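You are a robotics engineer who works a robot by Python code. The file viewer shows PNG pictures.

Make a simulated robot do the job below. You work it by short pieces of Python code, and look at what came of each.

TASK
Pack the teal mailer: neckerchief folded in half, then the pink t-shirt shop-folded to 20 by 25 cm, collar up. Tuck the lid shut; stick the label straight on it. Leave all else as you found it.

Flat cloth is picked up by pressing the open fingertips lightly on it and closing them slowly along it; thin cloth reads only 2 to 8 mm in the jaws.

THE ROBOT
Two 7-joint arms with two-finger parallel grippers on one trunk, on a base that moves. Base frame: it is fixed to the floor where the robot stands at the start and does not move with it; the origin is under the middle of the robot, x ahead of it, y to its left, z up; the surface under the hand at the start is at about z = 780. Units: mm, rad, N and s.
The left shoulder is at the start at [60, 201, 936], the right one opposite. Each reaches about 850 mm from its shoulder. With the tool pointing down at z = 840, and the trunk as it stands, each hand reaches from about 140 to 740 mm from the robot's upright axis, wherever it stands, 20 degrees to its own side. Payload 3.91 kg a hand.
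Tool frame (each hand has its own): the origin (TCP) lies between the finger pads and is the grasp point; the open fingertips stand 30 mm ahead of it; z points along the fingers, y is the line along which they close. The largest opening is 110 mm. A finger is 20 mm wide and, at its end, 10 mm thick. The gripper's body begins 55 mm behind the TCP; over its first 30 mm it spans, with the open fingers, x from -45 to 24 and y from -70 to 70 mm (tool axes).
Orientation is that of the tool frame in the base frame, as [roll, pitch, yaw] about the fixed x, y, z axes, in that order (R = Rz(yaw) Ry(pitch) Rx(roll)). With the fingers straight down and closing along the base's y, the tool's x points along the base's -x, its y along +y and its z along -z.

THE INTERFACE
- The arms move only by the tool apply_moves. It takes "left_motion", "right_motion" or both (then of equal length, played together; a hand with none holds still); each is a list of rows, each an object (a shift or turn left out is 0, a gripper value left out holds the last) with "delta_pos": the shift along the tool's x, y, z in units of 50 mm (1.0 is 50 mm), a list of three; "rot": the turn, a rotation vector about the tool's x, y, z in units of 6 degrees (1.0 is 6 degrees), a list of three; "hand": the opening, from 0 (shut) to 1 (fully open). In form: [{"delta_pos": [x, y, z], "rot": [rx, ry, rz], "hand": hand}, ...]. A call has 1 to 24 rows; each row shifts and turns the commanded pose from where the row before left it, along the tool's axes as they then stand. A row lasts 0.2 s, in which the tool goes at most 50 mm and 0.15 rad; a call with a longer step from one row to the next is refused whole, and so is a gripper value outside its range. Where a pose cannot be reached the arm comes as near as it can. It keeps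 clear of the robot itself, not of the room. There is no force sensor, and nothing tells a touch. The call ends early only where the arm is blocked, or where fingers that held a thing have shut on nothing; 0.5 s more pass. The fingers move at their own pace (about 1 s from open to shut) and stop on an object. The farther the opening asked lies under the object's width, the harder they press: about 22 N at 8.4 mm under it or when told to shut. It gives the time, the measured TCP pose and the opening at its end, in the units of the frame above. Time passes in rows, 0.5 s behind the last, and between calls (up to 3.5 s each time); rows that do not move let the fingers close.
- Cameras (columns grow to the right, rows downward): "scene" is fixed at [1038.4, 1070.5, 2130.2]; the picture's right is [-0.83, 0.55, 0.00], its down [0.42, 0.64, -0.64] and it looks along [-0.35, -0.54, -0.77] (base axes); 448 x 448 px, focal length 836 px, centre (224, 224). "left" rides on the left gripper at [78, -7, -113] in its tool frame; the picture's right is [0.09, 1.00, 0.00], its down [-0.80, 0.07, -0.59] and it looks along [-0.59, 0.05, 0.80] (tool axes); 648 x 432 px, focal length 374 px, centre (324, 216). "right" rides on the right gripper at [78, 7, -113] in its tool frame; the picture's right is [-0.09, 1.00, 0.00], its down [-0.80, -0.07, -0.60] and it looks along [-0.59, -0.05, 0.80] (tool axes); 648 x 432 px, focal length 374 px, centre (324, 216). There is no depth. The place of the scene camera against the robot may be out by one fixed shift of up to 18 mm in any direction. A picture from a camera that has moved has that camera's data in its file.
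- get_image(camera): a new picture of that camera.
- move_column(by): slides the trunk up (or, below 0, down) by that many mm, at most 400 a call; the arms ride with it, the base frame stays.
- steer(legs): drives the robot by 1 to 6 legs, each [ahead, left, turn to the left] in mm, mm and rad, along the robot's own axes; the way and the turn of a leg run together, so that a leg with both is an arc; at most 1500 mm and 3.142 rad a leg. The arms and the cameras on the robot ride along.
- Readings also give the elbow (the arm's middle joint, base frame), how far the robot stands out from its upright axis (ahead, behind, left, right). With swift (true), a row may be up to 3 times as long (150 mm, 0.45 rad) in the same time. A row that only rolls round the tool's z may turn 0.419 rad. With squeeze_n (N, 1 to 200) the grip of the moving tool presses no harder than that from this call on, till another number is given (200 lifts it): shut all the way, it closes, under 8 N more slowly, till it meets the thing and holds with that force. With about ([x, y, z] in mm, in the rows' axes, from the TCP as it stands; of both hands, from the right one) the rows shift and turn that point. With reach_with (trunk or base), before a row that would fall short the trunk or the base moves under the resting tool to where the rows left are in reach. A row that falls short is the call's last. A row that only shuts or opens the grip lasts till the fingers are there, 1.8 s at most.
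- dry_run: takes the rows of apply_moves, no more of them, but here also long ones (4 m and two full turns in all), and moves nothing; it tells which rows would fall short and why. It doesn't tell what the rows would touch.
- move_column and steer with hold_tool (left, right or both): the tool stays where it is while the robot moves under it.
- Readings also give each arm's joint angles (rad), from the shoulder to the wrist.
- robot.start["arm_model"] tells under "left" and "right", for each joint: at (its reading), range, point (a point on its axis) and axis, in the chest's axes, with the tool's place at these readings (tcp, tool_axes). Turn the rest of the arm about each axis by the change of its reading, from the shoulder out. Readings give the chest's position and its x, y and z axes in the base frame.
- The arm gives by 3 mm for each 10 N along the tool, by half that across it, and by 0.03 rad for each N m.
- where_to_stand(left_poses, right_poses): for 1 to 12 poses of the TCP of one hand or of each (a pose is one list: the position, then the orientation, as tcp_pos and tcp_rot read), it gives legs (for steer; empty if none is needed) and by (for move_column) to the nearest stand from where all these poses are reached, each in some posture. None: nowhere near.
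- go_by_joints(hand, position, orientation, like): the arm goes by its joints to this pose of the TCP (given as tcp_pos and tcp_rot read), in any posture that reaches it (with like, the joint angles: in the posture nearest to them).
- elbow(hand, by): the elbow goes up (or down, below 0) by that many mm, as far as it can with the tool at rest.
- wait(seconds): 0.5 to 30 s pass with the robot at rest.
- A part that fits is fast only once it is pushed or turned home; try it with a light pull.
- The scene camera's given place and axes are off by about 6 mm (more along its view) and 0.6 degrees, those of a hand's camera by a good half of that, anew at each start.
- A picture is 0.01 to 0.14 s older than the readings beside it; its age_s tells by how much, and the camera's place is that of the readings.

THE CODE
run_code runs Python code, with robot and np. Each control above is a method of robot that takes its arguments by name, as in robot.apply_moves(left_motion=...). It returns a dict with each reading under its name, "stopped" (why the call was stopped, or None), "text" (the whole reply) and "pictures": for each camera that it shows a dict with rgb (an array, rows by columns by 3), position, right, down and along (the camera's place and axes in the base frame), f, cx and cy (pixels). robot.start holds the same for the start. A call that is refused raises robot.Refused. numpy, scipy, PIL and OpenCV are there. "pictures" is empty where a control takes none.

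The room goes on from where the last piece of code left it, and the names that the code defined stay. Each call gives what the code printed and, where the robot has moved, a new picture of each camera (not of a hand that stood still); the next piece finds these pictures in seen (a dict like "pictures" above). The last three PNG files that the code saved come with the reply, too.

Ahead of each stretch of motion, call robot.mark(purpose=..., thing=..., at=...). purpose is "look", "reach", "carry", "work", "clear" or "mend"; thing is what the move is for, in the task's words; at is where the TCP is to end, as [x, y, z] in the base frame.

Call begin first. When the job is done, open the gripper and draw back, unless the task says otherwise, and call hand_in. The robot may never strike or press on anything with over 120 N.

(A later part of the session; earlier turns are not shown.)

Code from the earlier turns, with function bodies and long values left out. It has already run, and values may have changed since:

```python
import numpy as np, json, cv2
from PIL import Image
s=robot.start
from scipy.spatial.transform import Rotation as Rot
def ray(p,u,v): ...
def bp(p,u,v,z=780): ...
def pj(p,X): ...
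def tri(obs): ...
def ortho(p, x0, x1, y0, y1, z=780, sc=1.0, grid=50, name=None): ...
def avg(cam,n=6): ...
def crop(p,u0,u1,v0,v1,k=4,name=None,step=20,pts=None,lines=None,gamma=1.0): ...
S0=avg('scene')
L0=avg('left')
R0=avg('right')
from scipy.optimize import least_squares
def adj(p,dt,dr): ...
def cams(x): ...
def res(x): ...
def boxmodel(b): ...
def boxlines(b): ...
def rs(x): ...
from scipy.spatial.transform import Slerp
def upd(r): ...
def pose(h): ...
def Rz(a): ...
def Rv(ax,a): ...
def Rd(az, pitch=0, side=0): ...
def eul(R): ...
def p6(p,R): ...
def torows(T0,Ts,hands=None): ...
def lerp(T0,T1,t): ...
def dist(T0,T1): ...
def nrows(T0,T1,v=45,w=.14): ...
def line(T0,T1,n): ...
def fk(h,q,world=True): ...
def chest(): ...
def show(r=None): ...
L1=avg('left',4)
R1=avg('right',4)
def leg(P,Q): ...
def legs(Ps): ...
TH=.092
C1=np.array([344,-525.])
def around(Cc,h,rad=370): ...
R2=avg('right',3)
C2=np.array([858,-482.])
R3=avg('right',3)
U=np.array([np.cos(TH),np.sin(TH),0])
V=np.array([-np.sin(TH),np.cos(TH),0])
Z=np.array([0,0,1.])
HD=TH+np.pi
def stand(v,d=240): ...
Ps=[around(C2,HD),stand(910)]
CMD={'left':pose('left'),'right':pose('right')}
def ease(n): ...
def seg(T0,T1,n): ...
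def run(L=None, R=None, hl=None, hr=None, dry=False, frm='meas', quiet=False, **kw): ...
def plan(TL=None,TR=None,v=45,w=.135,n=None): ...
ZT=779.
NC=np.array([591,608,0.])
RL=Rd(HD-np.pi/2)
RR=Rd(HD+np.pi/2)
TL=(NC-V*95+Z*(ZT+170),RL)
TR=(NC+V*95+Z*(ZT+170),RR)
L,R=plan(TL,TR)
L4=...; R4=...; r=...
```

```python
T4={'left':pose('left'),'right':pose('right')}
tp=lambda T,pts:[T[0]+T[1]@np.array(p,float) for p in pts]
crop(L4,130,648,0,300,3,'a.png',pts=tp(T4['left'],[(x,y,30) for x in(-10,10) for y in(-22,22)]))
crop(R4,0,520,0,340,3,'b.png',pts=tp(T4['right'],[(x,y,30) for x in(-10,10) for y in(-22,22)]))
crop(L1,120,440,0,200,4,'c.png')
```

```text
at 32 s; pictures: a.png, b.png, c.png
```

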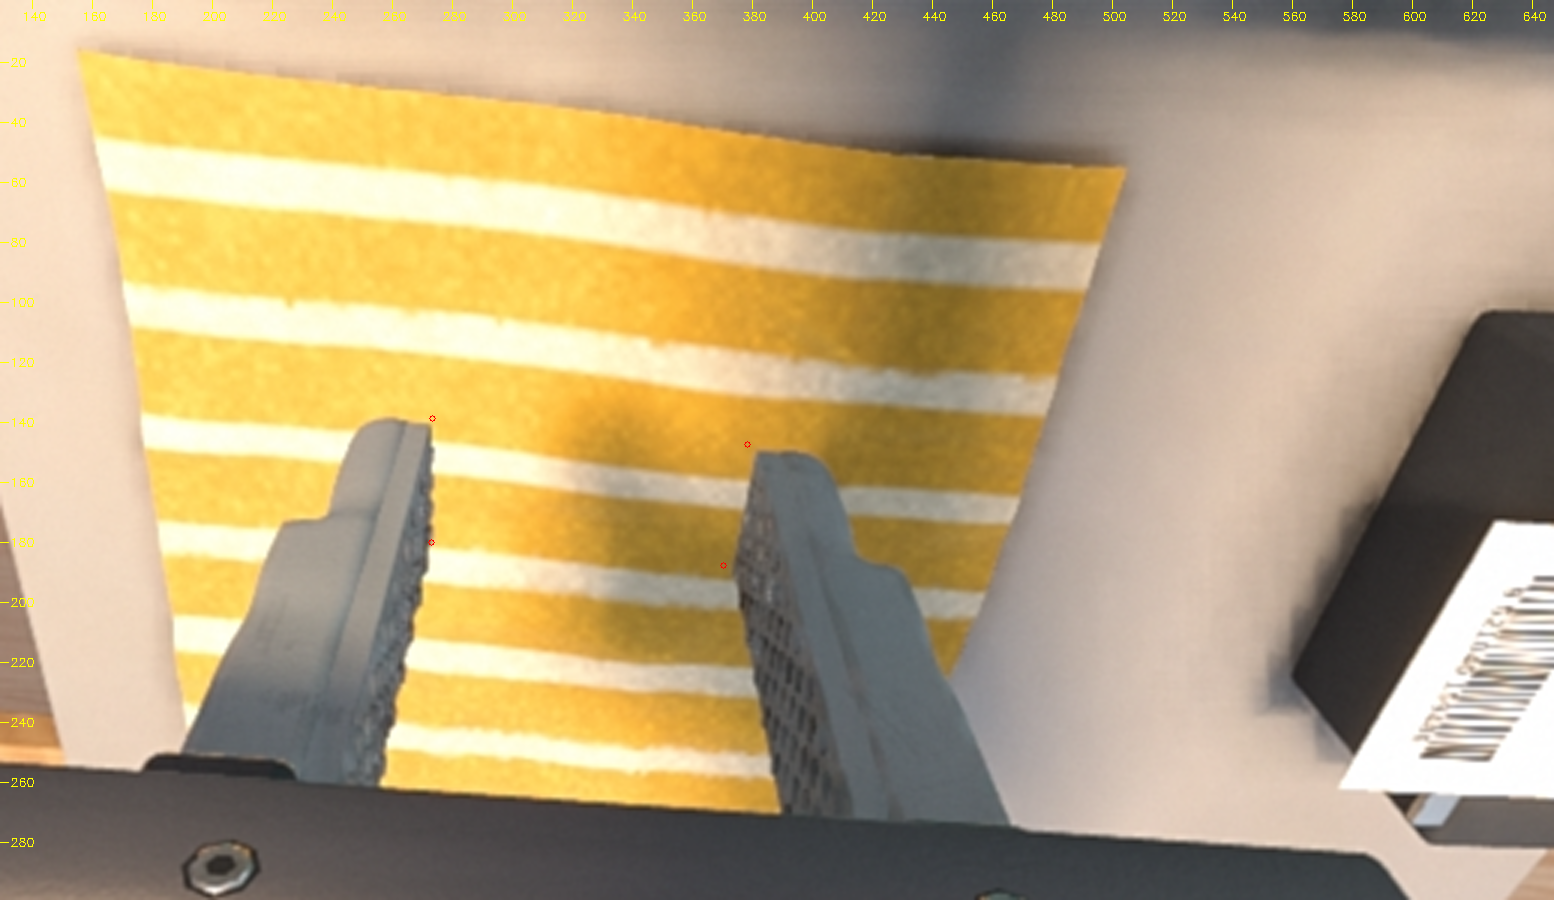

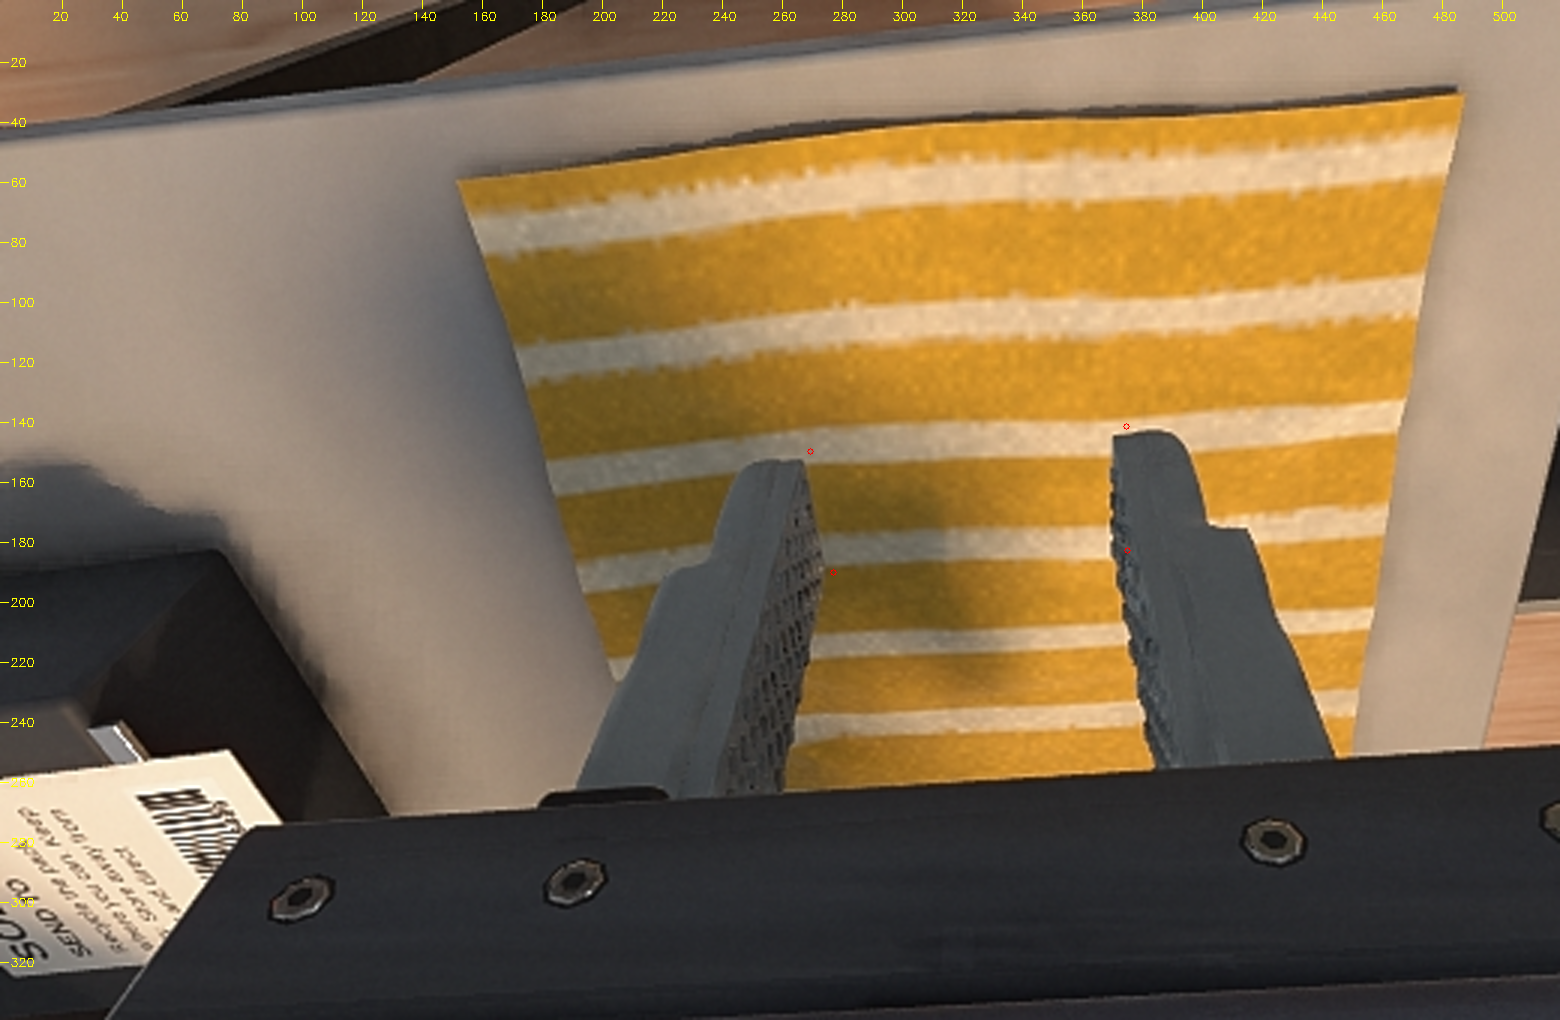

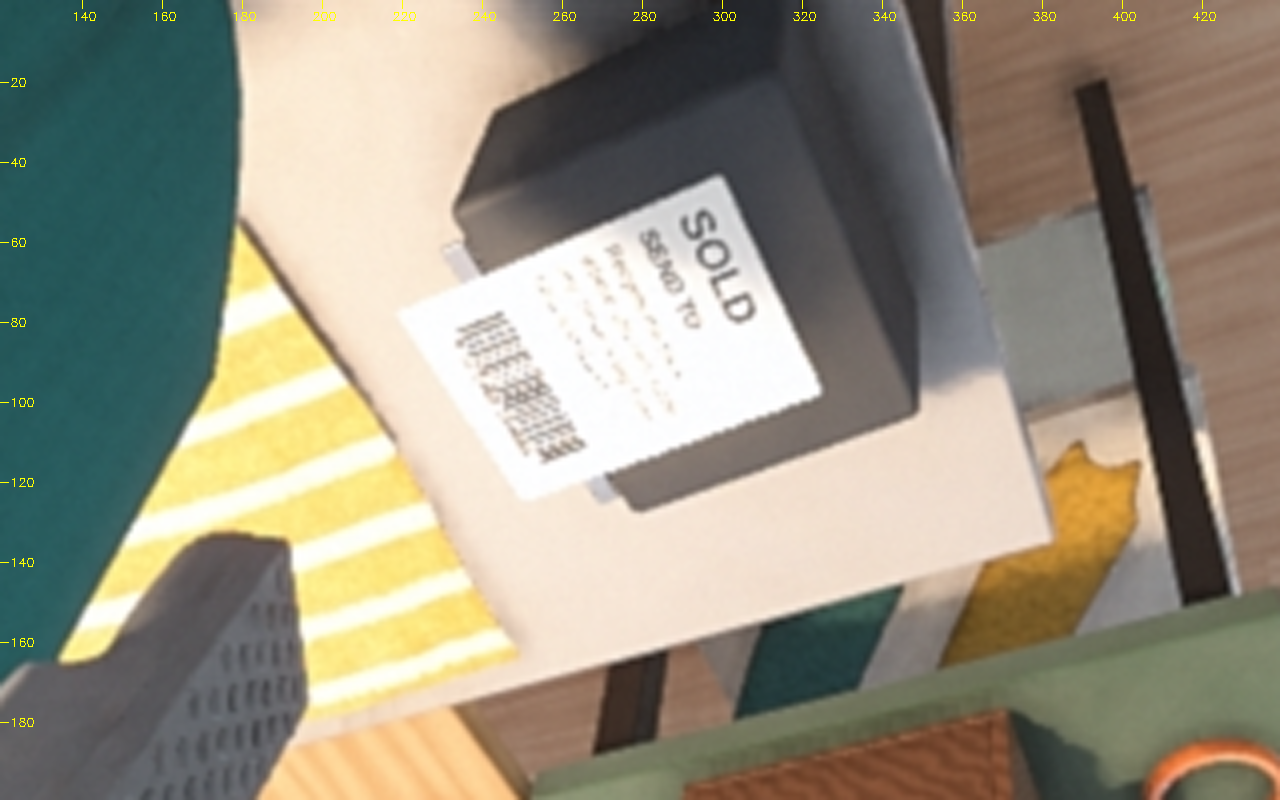

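```python
def cadj(p,x):
    A=np.array([p['right'],p['down'],p['along']],float).T
    return adj(p,A@x[:3],A@x[3:6])
PIC={'S':('scene',S0),'L0':('left',L0),'R0':('right',R0),'L1':('left',L1),'L4':('left',L4),'R4':('right',R4),'R1':('right',R1)}
FE={'sleeve':[('L0',44,165),('R0',360,207),('S',209.5,211)],
'bbr':[('L0',101,184.5),('R0',417,217)],'bbl':[('L0',380,184),('S',312.5,322)],'btl':[('L0',389,228),('S',314.5,300.5)],
'lab1':[('L0',533,115),('S',390.5,305),('L1',300,43)],'lab2':[('L0',641,109),('S',423.5,331.5),('L1',325,98)],
'lab3':[('L0',585,232),('S',381.5,369),('L4',576,262),('R4',75.5,250),('L1',251,124.5)],'lab4':[('L4',627,173.5),('L1',219,77.5),('S',349,342)],
'nk':[('L0',420,242),('S',298.5,365.5),('L4',504.5,55)],'nk2':[('R4',152,59.5),('L1',249,164),('L0',621,244)],'nk3':[('L4',155.5,15.5),('S',195,440)],
'col':[('R0',47,118),('S',189,128.5)],'tc':[('R1',203,84),('S',106,50.5)],
'f2':[('L4',171.5,100),('R4',451.5,233.5)],'f3':[('L4',177,142.5),('R4',456.5,206)],'f4':[('L4',182.5,178.5),('R4',461,172)],'f5':[('L4',187,210.5),('R4',466,138)],
'n3':[('L4',468.5,169),('R4',203,221.5)],'n4':[('L4',455.5,200.5),('R4',193,191.5)]}
T00={h:(np.array(s[h+'_tcp_pos']),Rot.from_euler('xyz',s[h+'_tcp_rot']).as_matrix()) for h in('left','right')}
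TIP=[('L4',T4['left'],43.6,(272.5,141),(381.5,150)),('R4',T4['right'],43.8,(267,152.5),(370.5,144.5)),('L0',T00['left'],110,(192,135),(461.5,156.5)),('R0',T00['right'],110,(194,159),(447.5,138))]
IX={'scene':0,'left':6,'right':12}
def ba_res(x,verbose=False):
    c={k:cadj(p,x[IX[n]:IX[n]+6]) for k,(n,p) in PIC.items()};r=[]
    for k,o in FE.items():
        X,e=tri([(c[a],u,v) for a,u,v in o])
        for a,u,v in o: r+=list((pj(c[a],X)-[u,v])/.8)
        if verbose: print(k,X.round(1),[list(map(float,q)) for q in e])
    for a,T,w,m,pl in TIP:
        for sg,uv in((-1,m),(1,pl)):
            r+=list((pj(c[a],T[0]+T[1]@np.array([10+x[18],sg*(w/2+x[19]),30+x[20]]))-uv)/1.)
    return np.r_[r,x[:3]/10,x[3:6]/.007,x[6:9]/2,x[9:12]/.004,x[12:15]/2,x[15:18]/.004,x[18:21]/[1,1,.5]]
o=least_squares(ba_res,np.zeros(21),x_scale=np.r_[np.tile([1,1,1,.001,.001,.001],3),1,1,1],loss='soft_l1');CAL=o.x;print(CAL.round(4),o.cost);_=ba_res(CAL,True)
def cal(n,p): return cadj(p,CAL[IX[n]:IX[n]+6])
def pic(n,k=3): return cal(n,avg(n,k))
```

```text
[-3.02220e+00 -2.25122e+01  5.69290e+00 -6.00000e-03  3.80000e-03
  3.90000e-03 -8.51400e-01 -1.37100e+00  1.76980e+00 -4.00000e-04
 -2.00000e-04 -2.90000e-03  1.40710e+00  9.10100e-01 -9.34710e+00
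  5.40000e-03  4.00000e-04  7.00000e-04  3.41700e-01  9.55900e-01
 -3.69000e-02] 23.62300435090779
sleeve [411.3  70.2 780.9] [[0.1, 1.6], [0.6, -2.5], [-0.4, -0.4]]
bbr [430.  121.2 779.2] [[-0.1, 0.6], [-0.0, -0.7]]
bbl [400.3 416.2 781.9] [[0.5, -0.2], [-0.3, -0.2]]
btl [402.  415.4 854.9] [[0.0, -0.0], [-0.0, -0.1]]
lab1 [290.  500.9 853.2] [[-0.1, 0.2], [0.3, -0.0], [-0.3, -0.4]]
lab2 [278.9 577.5 853.2] [[0.2, 0.5], [0.0, -0.0], [0.2, -0.3]]
lab3 [392.  594.  852.7] [[-0.3, -0.4], [0.0, 0.0], [0.4, -0.3], [-1.1, -0.3], [-0.7, 0.1]]
lab4 [403.5 518.9 851.3] [[-0.5, 0.1], [-0.1, -0.1], [0.1, -0.2]]
nk [478.2 477.2 779. ] [[-0.7, 0.3], [0.4, 0.1], [-0.1, 0.1]]
nk2 [458.3 716.  780.7] [[0.4, 0.1], [0.1, -0.3], [0.5, 0.2]]
nk3 [718.2 495.9 782.5] [[0.1, 0.2], [-0.1, -0.1]]
col [ 311.7 -168.1  778.2] [[-0.8, 0.3], [0.1, 0.1]]
tc [ 337.7 -522.2  782.4] [[-0.0, 0.1], [0.1, -0.0]]
f2 [711.6 552.6 781. ] [[0.1, 0.0], [0.1, 0.0]]
f3 [708.8 586.9 782.5] [[-0.0, 0.0], [0.1, -0.0]]
f4 [706.2 622.  780.3] [[0.3, -0.0], [0.3, 0.0]]
f5 [702.8 655.  781.8] [[0.4, -0.1], [0.6, 0.0]]
n3 [467.3 567.3 781.3] [[-0.4, -0.1], [-0.3, 0.1]]
n4 [464.4 600.8 779.7] [[0.1, 0.0], [0.1, 0.0]]
at 32 s; pictures: none, as the robot has not moved
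```

```python
def ba_res2(x):
    r=ba_res(x);r[-21:-3]=np.r_[x[:3]/[12,12,15],x[3:6]/.008,x[6:9]/[2.5,2.5,6],x[9:12]/.005,x[12:15]/[2.5,2.5,6],x[15:18]/.005];return r
o=least_squares(ba_res2,CAL,x_scale=np.r_[np.tile([1,1,1,.001,.001,.001],3),1,1,1],loss='soft_l1');CAL=o.x;print(CAL.round(4),o.cost);_=ba_res(CAL,True)
l4,r4=cal('left',L4),cal('right',R4)
e1=(bp(l4,155.5,15.5,781)+bp(l4,504.5,55,781))/2;e2=(bp(r4,152,59.5,781)+bp(r4,486.5,31,781))/2;print(e1,e2)
d=(e2-e1)/np.linalg.norm(e2-e1);ZT=780.
gL=(e1+d*24)*[1,1,0];gR=(e2-d*24)*[1,1,0]
robot.mark(purpose="reach",thing="neckerchief",at=[float(gR[0]),float(gR[1]),809.5])
L,R=plan((gL+Z*825,RL),(gR+Z*825,RR),v=35)
for z in(818,813,809.5): L.append((gL+Z*z,RL));R.append((gR+Z*z,RR))
r=run(L,R)
```

```text
[-3.27380e+00 -2.32143e+01  5.94750e+00 -6.50000e-03  4.00000e-03
  4.10000e-03 -9.56100e-01 -1.36250e+00  1.92450e+00 -1.00000e-04
  1.00000e-04 -3.10000e-03  1.39690e+00  1.18340e+00 -9.45290e+00
  6.80000e-03  5.00000e-04  8.00000e-04  3.37200e-01  9.83200e-01
 -3.95000e-02] 19.216975102194993
sleeve [411.3  70.3 780.7] [[0.1, 1.5], [0.7, -2.5], [-0.4, -0.4]]
bbr [430.  121.2 779. ] [[-0.1, 0.6], [-0.0, -0.6]]
bbl [400.3 416.2 781.7] [[0.5, -0.2], [-0.3, -0.2]]
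btl [402.  415.4 854.8] [[0.1, -0.0], [-0.0, -0.1]]
lab1 [290. 501. 853.] [[-0.0, 0.2], [0.3, -0.0], [-0.3, -0.4]]
lab2 [278.9 577.5 853. ] [[0.2, 0.5], [0.0, -0.0], [0.2, -0.3]]
lab3 [392.  594.  852.5] [[-0.3, -0.4], [0.1, 0.0], [0.4, -0.2], [-1.0, -0.3], [-0.7, 0.1]]
lab4 [403.5 518.9 851.1] [[-0.5, 0.2], [-0.1, -0.2], [0.1, -0.2]]
nk [478.2 477.2 778.8] [[-0.7, 0.3], [0.4, 0.1], [-0.0, 0.1]]
nk2 [458.3 716.1 780.4] [[0.5, 0.2], [0.1, -0.2], [0.5, 0.2]]
nk3 [718.2 495.9 782.6] [[0.1, 0.2], [-0.1, -0.1]]
col [ 311.5 -168.1  777.9] [[-0.6, 0.2], [0.1, 0.1]]
tc [ 337.4 -521.8  782. ] [[0.0, 0.2], [0.1, 0.0]]
f2 [711.7 552.7 780.7] [[0.1, 0.0], [0.1, -0.0]]
f3 [708.8 587.  782.2] [[-0.1, 0.0], [0.0, -0.0]]
f4 [706.3 622.1 780.1] [[0.2, -0.0], [0.3, 0.0]]
f5 [702.9 655.1 781.6] [[0.4, -0.0], [0.5, 0.0]]
n3 [467.2 567.4 781. ] [[-0.4, -0.1], [-0.3, 0.1]]
n4 [464.3 600.9 779.4] [[0.1, 0.0], [0.1, -0.0]]
[599.06485601 486.47746011 781.        ] [578.54915261 726.09638254 781.        ]
stopped: None t 33.9
left [597.1, 510.9, 811.3] [3.14, -0.002, -1.478] w 43.6 q [-0.276, 1.23, 0.552, 1.58, -1.075, 0.979, -0.145] el [660.0, 259.0, 1191.0]
right [580.2, 702.3, 811.0] [-3.14, -0.002, 1.669] w 43.8 q [-0.182, 0.747, -0.578, 1.981, 0.101, 0.408, -1.916] el [704.0, 671.0, 1303.0]
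base [1009.6, 449.1, -3.054] chest [1009.2, 450.7, 1055.6] out [460.0, 290.0, 290.0, 390.0]
left err [0.1 0.5 1.8] 0.003
right err [-0.4  0.1  1.5] 0.007
at 34 s; pictures: scene, right, left
```

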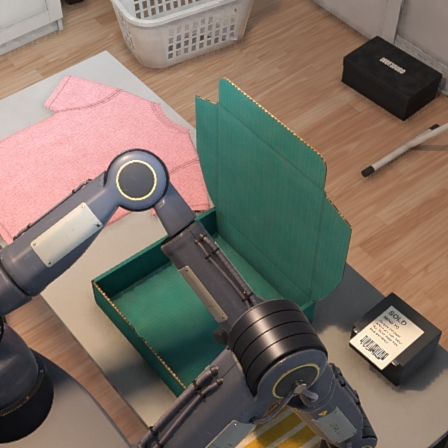

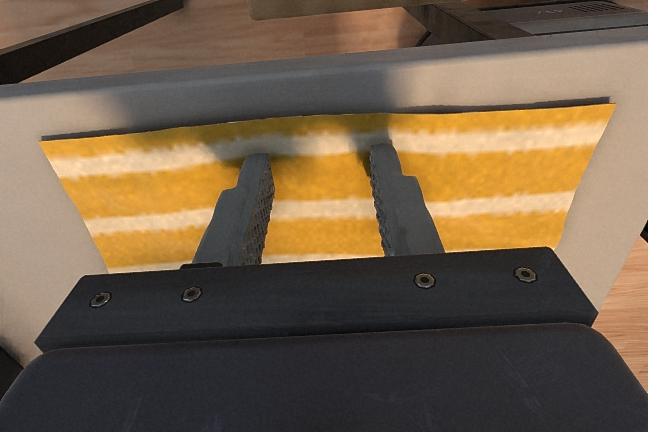

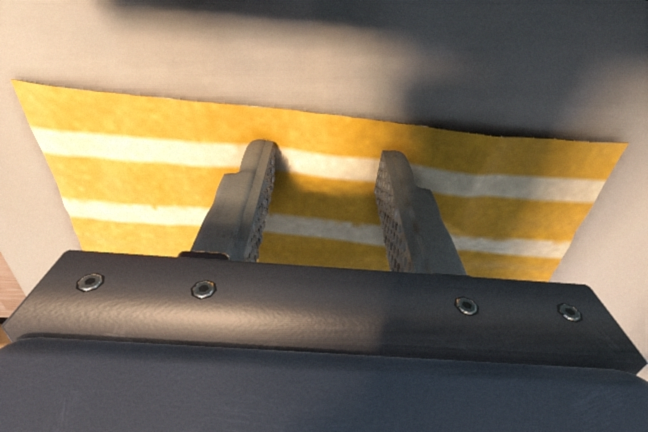

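```python
robot.mark(purpose="work",thing="neckerchief",at=[float(gR[0]),float(gR[1]),809])
ws=[38,32,26,20,14,7,0,0]
L=[(gL+Z*808.8,RL)]*len(ws);R=[(gR+Z*808.8,RR)]*len(ws)
r=run(L,R,ws,ws,frm='cmd')
```

```text
stopped: None t 37.6
left [596.8, 511.2, 811.3] [3.14, 0.0, -1.477] w 2.0 q [-0.278, 1.23, 0.55, 1.578, -1.075, 0.977, -0.143] el [661.0, 260.0, 1191.0]
right [579.8, 702.2, 811.0] [-3.142, -0.002, 1.667] w 2.0 q [-0.183, 0.749, -0.579, 1.977, 0.099, 0.414, -1.911] el [703.0, 670.0, 1302.0]
base [1009.6, 449.1, -3.054] chest [1009.3, 450.7, 1055.5] out [460.0, 290.0, 290.0, 390.0]
left err [-0.2  0.8  2.5] 0.002
right err [-0.8  0.   2.2] 0.005
at 38 s; pictures: scene, right, left
```

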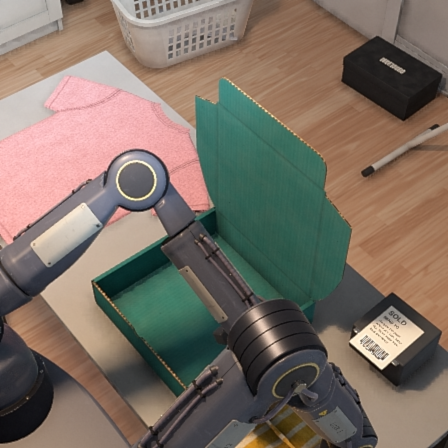

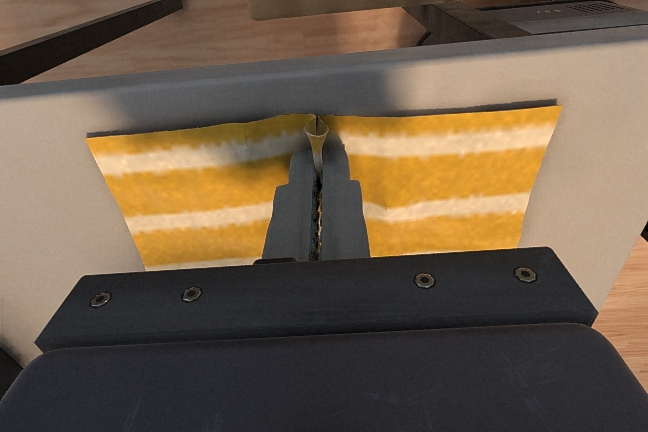

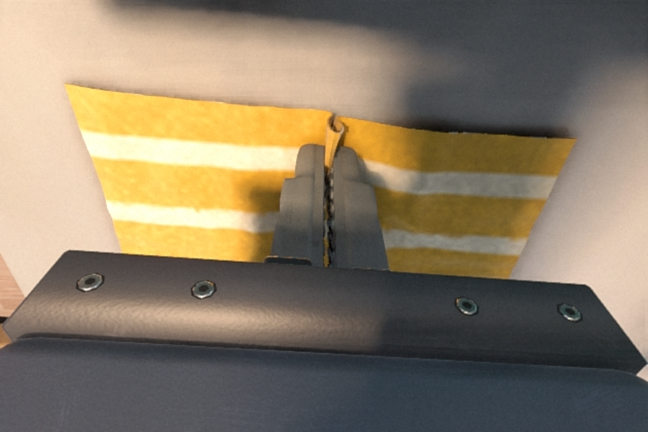

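```python
from scipy.interpolate import CubicSpline,PchipInterpolator
def curve(Ts,n,ez=True):
    # smooth path through poses, sampled in n rows by arc length (rotation counted in)
    P=np.array([T[0] for T in Ts],float);Rs=Rot.from_matrix(np.array([T[1] for T in Ts]))
    d=np.r_[0,np.cumsum([max(dist(a,b)[0],dist(a,b)[1]*320,1e-3) for a,b in zip(Ts[:-1],Ts[1:])])]
    f=PchipInterpolator(d,P);sl=Slerp(d,Rs)
    tt=(ease(n) if ez else np.arange(1,n+1)/n)*d[-1];tt[-1]=d[-1]
    return [(f(t),sl(min(t,d[-1])).as_matrix()) for t in tt]
BY=.1;BU=np.array([np.cos(BY),np.sin(BY),0]);BV=np.array([-np.sin(BY),np.cos(BY),0])
B0=np.array([415.2,268.7,0]);BC=B0+BU*148
half=np.linalg.norm(gR-gL)/2;mid=(gL+gR)/2
def two(c,z,dv): return (c-dv*half+Z*z,RL),(c+dv*half+Z*z,RR)
W=[two(mid,809,d),two(mid,900,d),two(mid-V*10,985,d),two(mid-V*70-U*10,1015,d),two(BC-BU*45+BV*60,1012,BV),two(BC-BU*45,965,BV)]
L=curve([w[0] for w in W],20);R=curve([w[1] for w in W],20)
print([round(dist(a,b)[0]) for a,b in zip(L[:-1],L[1:])])
if run(L,R,dry=True):
    robot.mark(purpose="carry",thing="neckerchief",at=[float(x) for x in R[-1][0]])
    r=run(L,R,frm='cmd')
```

```text
[28, 28, 28, 31, 29, 22, 27, 32, 27, 28, 30, 30, 30, 29, 26, 24, 26, 31, 16]
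every row is in reach
stopped: None t 42.7
left [527.5, 183.6, 964.1] [3.142, 0.003, -1.476] w 2.0 q [0.445, 0.684, 0.738, 1.578, -0.838, 1.243, -1.009] el [794.0, 51.0, 1270.0]
right [508.9, 374.5, 964.2] [-3.142, -0.003, 1.667] w 2.0 q [-0.831, 0.955, -0.539, 1.319, 0.133, 1.11, -1.183] el [759.0, 505.0, 1309.0]
base [1009.6, 449.1, -3.054] chest [1008.8, 449.2, 1055.5] out [560.0, 290.0, 460.0, 300.0]
left err [ 0.2  0.4 -0.9] 0.004
right err [ 0.8 -0.2 -0.8] 0.005
at 43 s; pictures: scene, right, left
```

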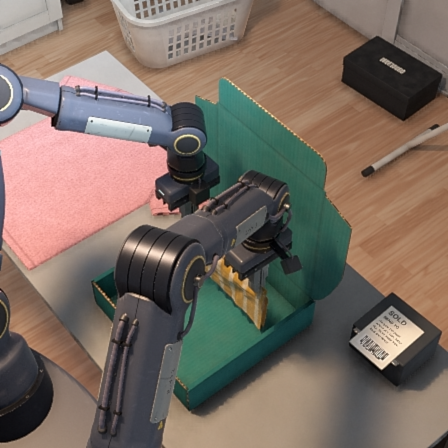

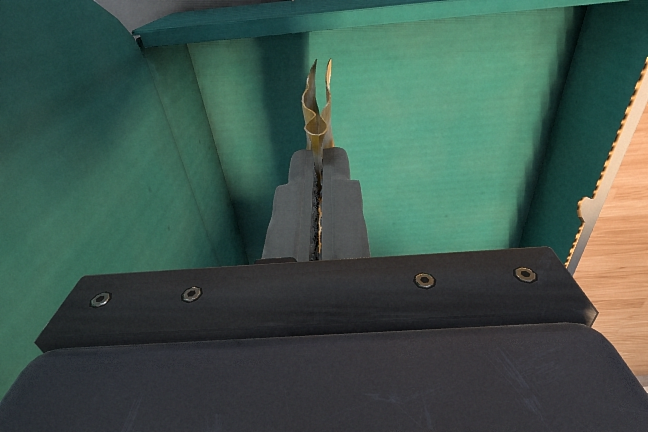

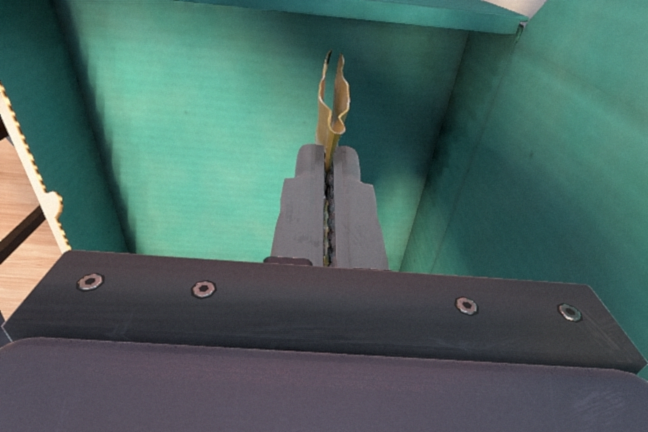

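```python
pts=[(-45,965),(-56,930),(-50,913),(-20,904),(12,882),(35,855),(46,828)]
W=[two(BC+BU*a,z,BV) for a,z in pts]
L=curve([w[0] for w in W],13);R=curve([w[1] for w in W],13)
robot.mark(purpose="carry",thing="neckerchief",at=[float(x) for x in R[-1][0]])
r=run(L,R,frm='cmd',quiet=True)
robot.mark(purpose="clear",thing="neckerchief",at=[float(x) for x in two(BC+BU*55,960,BV)[1][0]])
W=[two(BC+BU*a,z,BV) for a,z in[(46,828),(47,828),(48,829),(50,836),(53,860),(55,895),(55,935),(55,960)]]
r=run([w[0] for w in W],[w[1] for w in W],[25,50,56]+[56]*5,[25,50,56]+[56]*5,frm='cmd')
```

```text
stopped: None t 48.3
left [627.1, 193.4, 959.9] [-3.138, 0.005, -1.477] w 55.4 q [0.592, 0.452, 0.806, 1.962, -0.77, 1.077, -0.941] el [864.0, 52.0, 1314.0]
right [607.5, 385.0, 959.0] [3.138, -0.005, 1.667] w 55.7 q [-1.031, 0.794, -0.571, 1.698, 0.122, 0.941, -1.089] el [820.0, 522.0, 1350.0]
base [1009.6, 449.1, -3.054] chest [1009.3, 449.1, 1055.9] out [460.0, 290.0, 460.0, 300.0]
left err [ 0.3  0.2 -0.1] 0.006
right err [-0.1  0.3 -1. ] 0.007
at 48 s; pictures: scene, right, left
```

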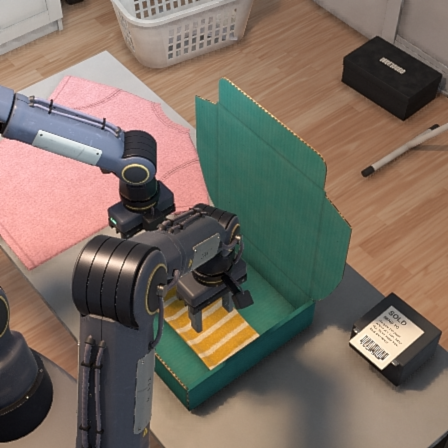

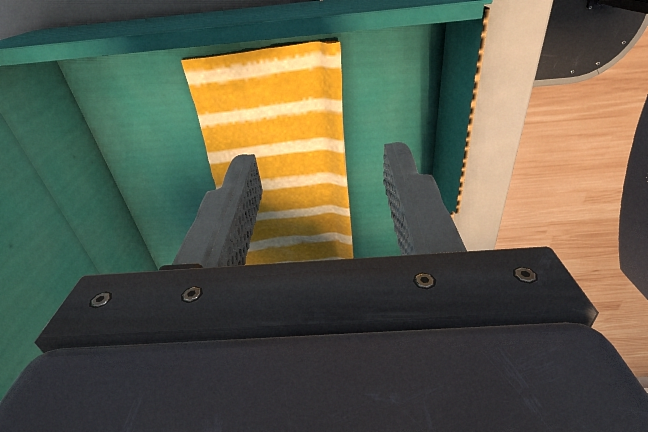

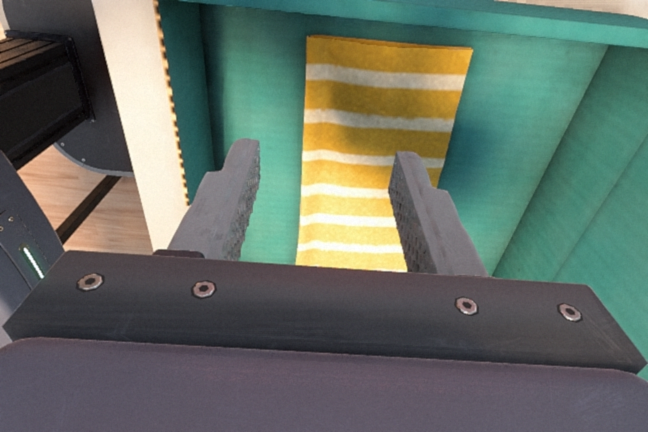

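```python
L5=pic('left');R5=pic('right')
a=ortho(L5,400,750,100,460,z=786,sc=2);b=ortho(R5,400,750,100,460,z=786,sc=2)
Image.fromarray(np.hstack([a,b])).save('a.png')
Sc=cal('scene',S0)
a=ortho(Sc,280,880,-560,140,z=783,sc=1.1);b=ortho(cal('right',R1),280,880,-560,140,z=783,sc=1.1)
c_=ortho(cal('right',R2),280,880,-560,140,z=783,sc=1.1);d_=ortho(cal('right',R3),280,880,-560,140,z=783,sc=1.1)
Image.fromarray(np.vstack([np.hstack([a,b]),np.hstack([c_,d_])])).save('b.png')
for n,uv in[('hem L',(30.5,269.5)),('armpit L',(149,201)),('sleeve L far',(152,214.5)),('sleeve L near',(209.5,210.5)),('sleeve R near',(66.5,75)),('sleeve R far',(44,105)),('armpit R',(58,111.5)),('collar R',(160,103.5)),('collar L',(189,128.5)),('shoulder R',(120,89))]:
    print(n,bp(Sc,*uv,783).round(1))
print('hem R',bp(cal('right',R2),524,119,783))
```

```text
hem L [796.4   2.4 783. ]
armpit L [504.9 -22.9 783. ]
sleeve L far [519.   13.5 783. ]
sleeve L near [411.3  72.  783. ]
sleeve R near [ 464.5 -491.8  783. ]
sleeve R far [ 558.7 -424.   783. ]
armpit R [ 541.2 -385.1  783. ]
collar R [ 326.  -274.9  783. ]
collar L [ 314.1 -164.1  783. ]
shoulder R [ 380.1 -373.3  783. ]
hem R [ 834.16395885 -351.8677791   783.        ]
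at 48 s; pictures: a.png, b.png
```

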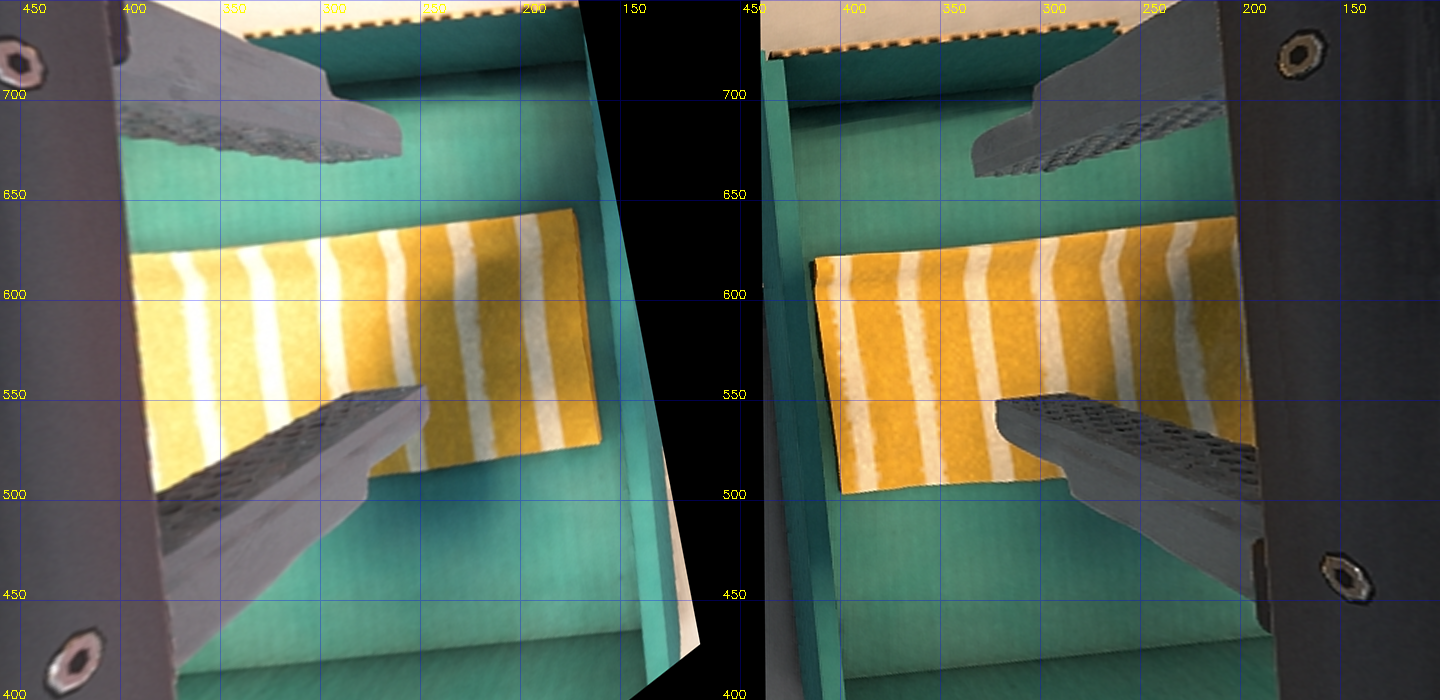

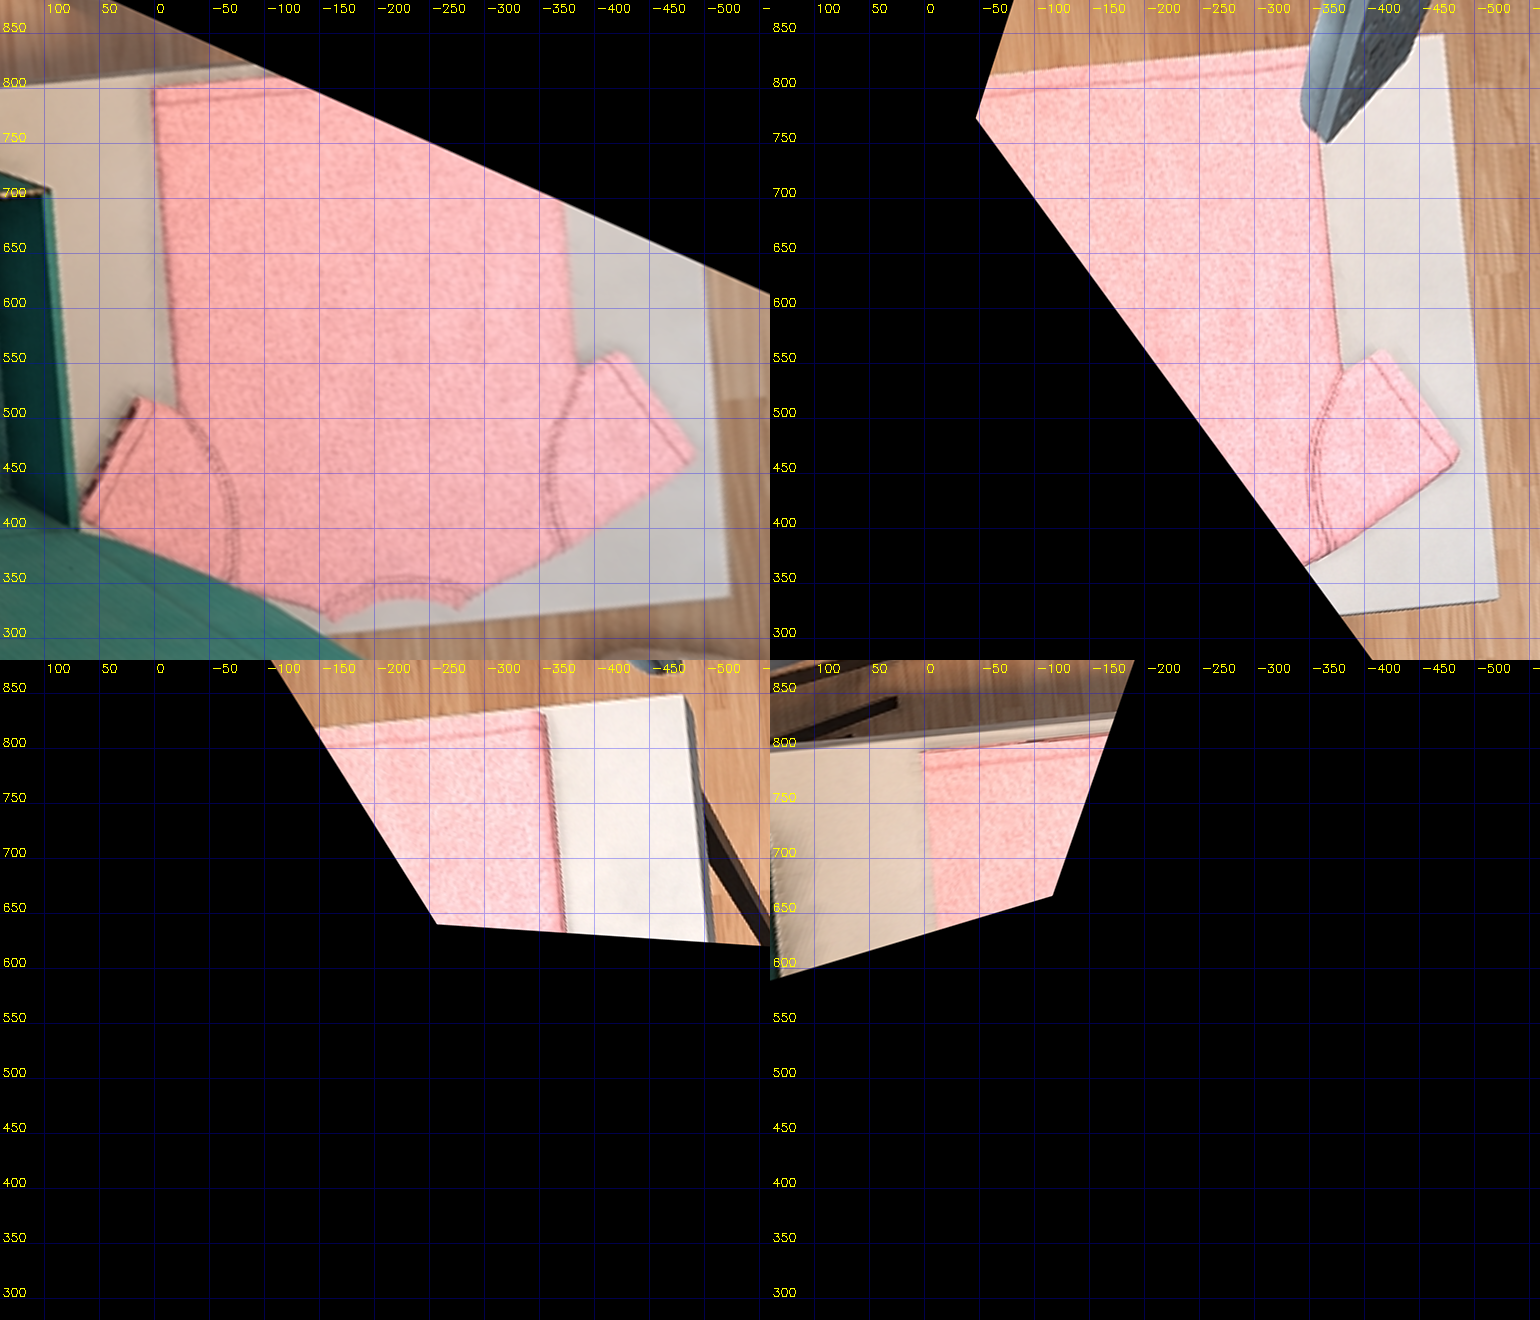

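```python
SY=.09;SU=np.array([np.cos(SY),np.sin(SY),0]);SV=np.array([-np.sin(SY),np.cos(SY),0]);SO=np.array([814.5,-175,0])
SH=lambda a,t,z=0: SO-SU*a+SV*t+Z*z
toSH=lambda X: np.array([-(np.array(X)-SO)@SU,(np.array(X)-SO)@SV,X[2]])
SHD=SY+np.pi
def tip(p,R,k=30): return (np.array(p)-R[:,2]*k,R)
def roll_a(sg,ang): return Rv(-SU,-sg*ang)   # check sign below
Rh=Rd(SHD);Rs=Rd(SHD,np.radians(28))
print('wrist dir at end (should be -t for sg=+1):',toSH(SO-(roll_a(1,.7)@Rh)[:,2]))
def drive(Ps,**kw):
    old={h:pose(h) for h in CMD}
    r=upd(robot.steer(legs=legs(Ps),**kw))
    for h in CMD:
        new=pose(h);D=new[1]@old[h][1].T
        CMD[h]=(new[0]+D@(CMD[h][0]-old[h][0]),D@CMD[h][1])
    show(r);return r
p=SH(-265,0)
robot.mark(purpose="reach",thing="pink t-shirt",at=[float(x) for x in SH(352,238,880)])
r=drive([[p[0],p[1],SHD]])
```

```text
wrist dir at end (should be -t for sg=+1): [ 4.63783185e-14 -6.44217687e-01  7.64842187e-01]
stopped: None t 52.1
left [699.2, -410.2, 959.6] [-3.138, 0.005, -1.473] w 55.4 q [0.592, 0.452, 0.805, 1.963, -0.77, 1.075, -0.939] el [937.0, -550.0, 1314.0]
right [679.2, -218.6, 958.7] [3.138, -0.005, 1.669] w 55.7 q [-1.031, 0.794, -0.571, 1.7, 0.124, 0.941, -1.089] el [891.0, -81.0, 1350.0]
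base [1081.9, -149.4, -3.046] chest [1080.6, -153.3, 1055.9] out [460.0, 290.0, 460.0, 300.0]
at 52 s; pictures: scene, right, left
```

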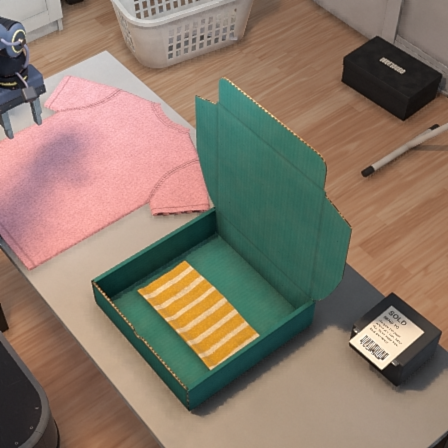

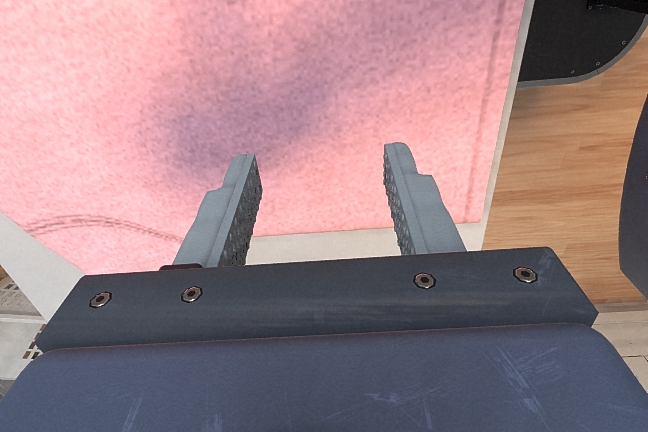

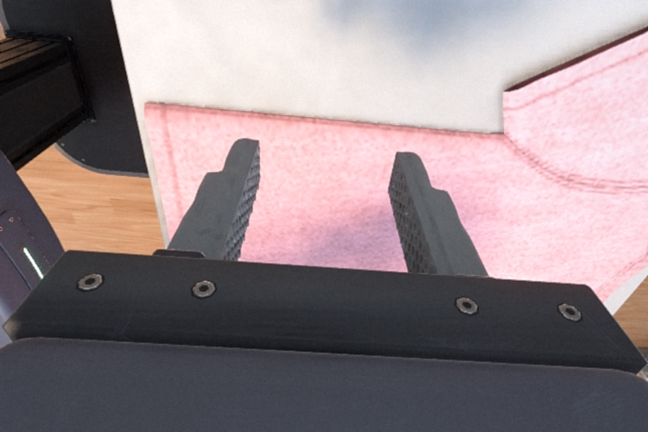

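```python
L6=pic('left');R6=pic('right')
def orthoS(p,a0,a1,t0,t1,z=784,sc=2,grid=50,name=None,gamma=1):
    # shirt frame as the robot sees it: up = +a, right = +t
    H=int((a1-a0)*sc);W=int((t1-t0)*sc)
    A=a1-(np.arange(H)+.5)/sc;T=t0+(np.arange(W)+.5)/sc
    X=SO-SU*A[:,None,None]+SV*T[None,:,None]+Z*z
    uv=pj(p,X).astype(np.float32);uv[((X-p['position'])@p['along'])<=0]=-10
    im=cv2.remap(np.ascontiguousarray(p['rgb']),uv[...,0],uv[...,1],cv2.INTER_CUBIC)
    if gamma!=1: im=(255*(im/255.)**gamma).astype(np.uint8)
    ov=im.copy()
    As=range(int(np.ceil(a0/grid))*grid,int(a1)+1,grid);Ts=range(int(np.ceil(t0/grid))*grid,int(t1)+1,grid)
    for a in As: r_=int((a1-a)*sc);cv2.line(ov,(0,r_),(W,r_),(0,0,255),1)
    for t in Ts: c_=int((t-t0)*sc);cv2.line(ov,(c_,0),(c_,H),(0,0,255),1)
    im=cv2.addWeighted(ov,.25,im,.75,0)
    for a in As: cv2.putText(im,str(a),(2,int((a1-a)*sc)-2),0,.4,(0,120,0),1)
    for t in Ts: cv2.putText(im,str(t),(int((t-t0)*sc)+2,12),0,.4,(0,120,0),1)
    if name: Image.fromarray(im).save(name)
    return im
Image.fromarray(np.hstack([orthoS(L6,-30,520,-320,50),orthoS(R6,-30,520,-100,220)])).save('a.png')
print(toSH(bp(L6,145,103,783)),toSH(bp(L6,503,133,783)),toSH(bp(L6,503,93,786)),toSH(bp(R6,481,222,783)))
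print(tri([(L6,145,103),(cal('right',R2),524,119)]))
def foldpath(sg,a,t0,t1,hz,zend,R0,ang,n,z0=781):
    out=[]
    for k in ease(n):
        th=np.pi*k
        t=(t0+t1)/2+(t0-t1)/2*np.cos(th);z=z0+(zend-z0)*k+hz*np.sin(th)
        f=np.clip((k-.1)/.8,0,1)
        out.append(tip(SH(a,sg*t,z),roll_a(sg,ang*f)@R0))
    return out
sg=-1
Rs=Rd(SHD,np.radians(25))
pl=[tip(SH(360,sg*238,860),Rs),tip(SH(360,sg*238,783),Rs)]+foldpath(sg,360,221,-14,90,808,Rs,.6,10)
pr=[tip(SH(28,sg*159,860),Rh),tip(SH(28,sg*159,781),Rh)]+foldpath(sg,28,144,64,30,803,Rh,.7,10)
run(pl,pr,dry=True)
```

```text
[  -3.52282886 -183.68106262  783.        ] [ 284.97049079 -187.91143299  783.        ] [ 270.7985173  -220.56868098  786.        ] [  -8.02104114 -181.47869834  783.        ]
(array([ 832.46096473, -356.36091814,  785.77938966]), [array([1.5, 3.3]), array([-1.7,  0.4])])
every row is in reach
at 52 s; pictures: scene, a.png
```

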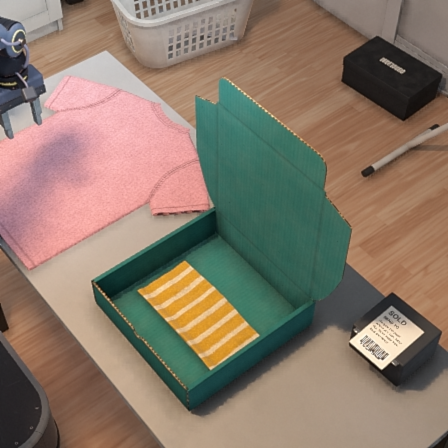

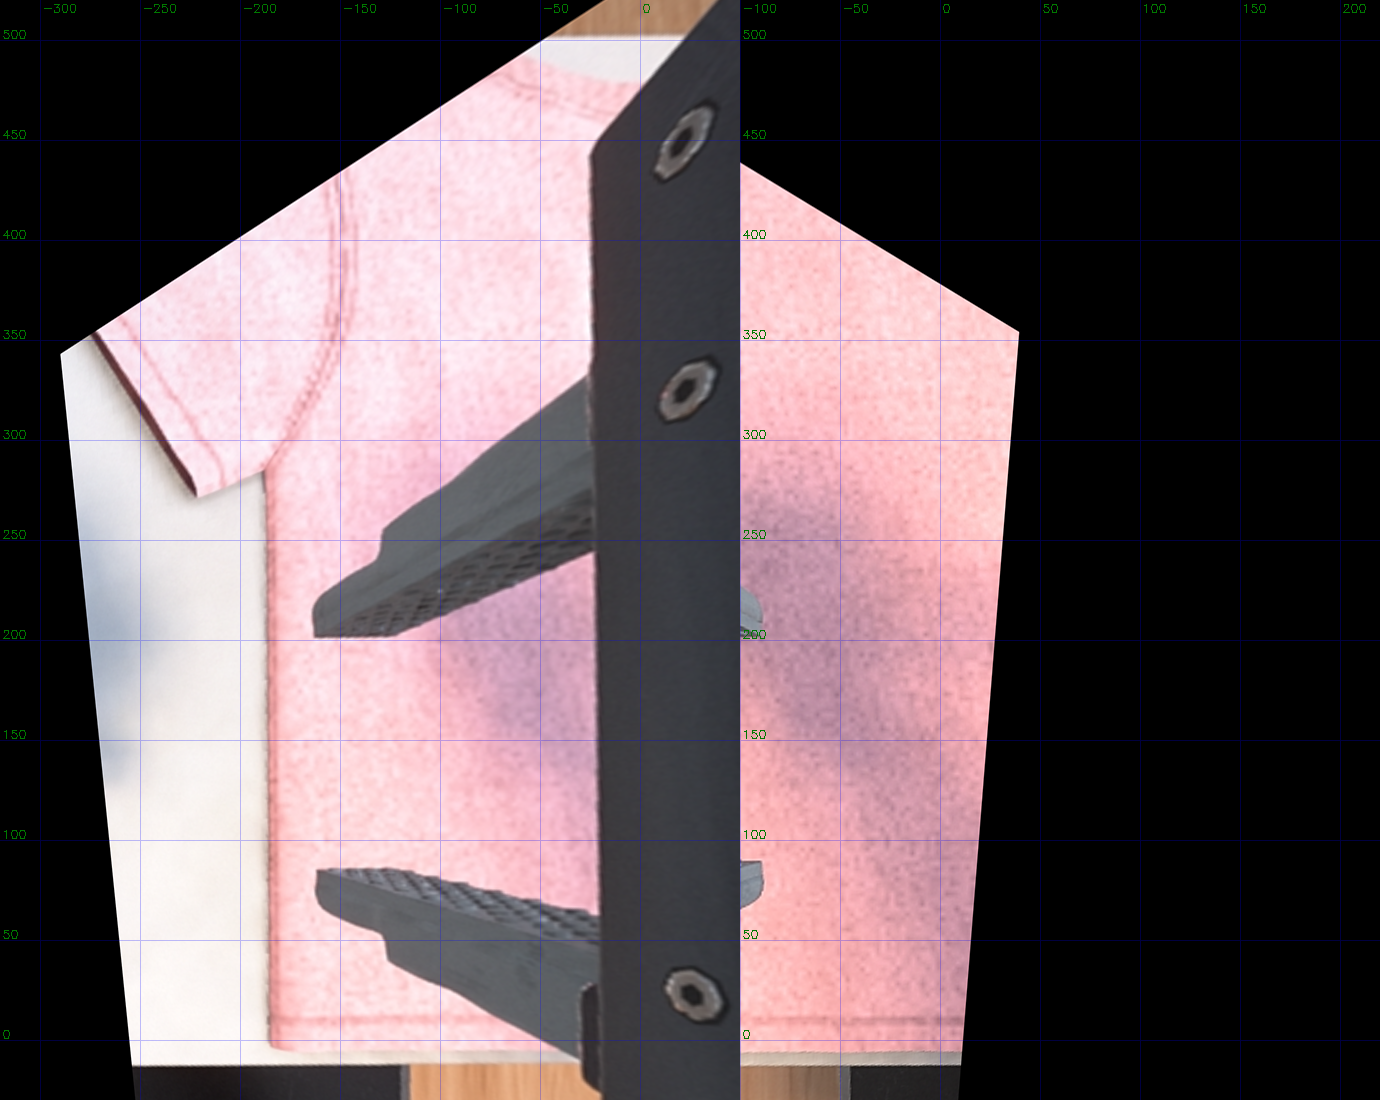

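```python
SO=SH(-5,-5)
for h in CMD: pass
TL=tip(SH(345,-237,835),Rs);TR=tip(SH(26,-159,835),Rh)
L,R=plan(TL,TR)
robot.mark(purpose="reach",thing="pink t-shirt (left sleeve and hem corner)",at=[float(x) for x in TL[0]])
r=run(L,R,34,32,frm='cmd')
L7=pic('left');R7=pic('right')
Image.fromarray(np.hstack([orthoS(L7,200,520,-340,-20),orthoS(R7,-60,260,-300,20)])).save('a.png')
```

```text
stopped: None t 55.1
left [510.6, -445.4, 861.8] [-3.138, 0.433, 0.094] w 33.4 q [0.199, 0.801, 0.171, 1.613, -1.049, 0.449, 0.716] el [816.0, -506.0, 1261.0]
right [809.5, -338.7, 863.4] [-3.131, -0.005, 0.093] w 31.7 q [-1.518, 1.222, -0.745, 1.705, 0.728, 0.862, 0.463] el [1011.0, -216.0, 1274.0]
base [1081.9, -149.4, -3.046] chest [1080.6, -153.7, 1056.7] out [620.0, 290.0, 400.0, 290.0]
left err [ 0.3  0.  -0.4] 0.005
right err [ 1.2  1.5 -1.6] 0.012
at 55 s; pictures: scene, right, left, a.png
```

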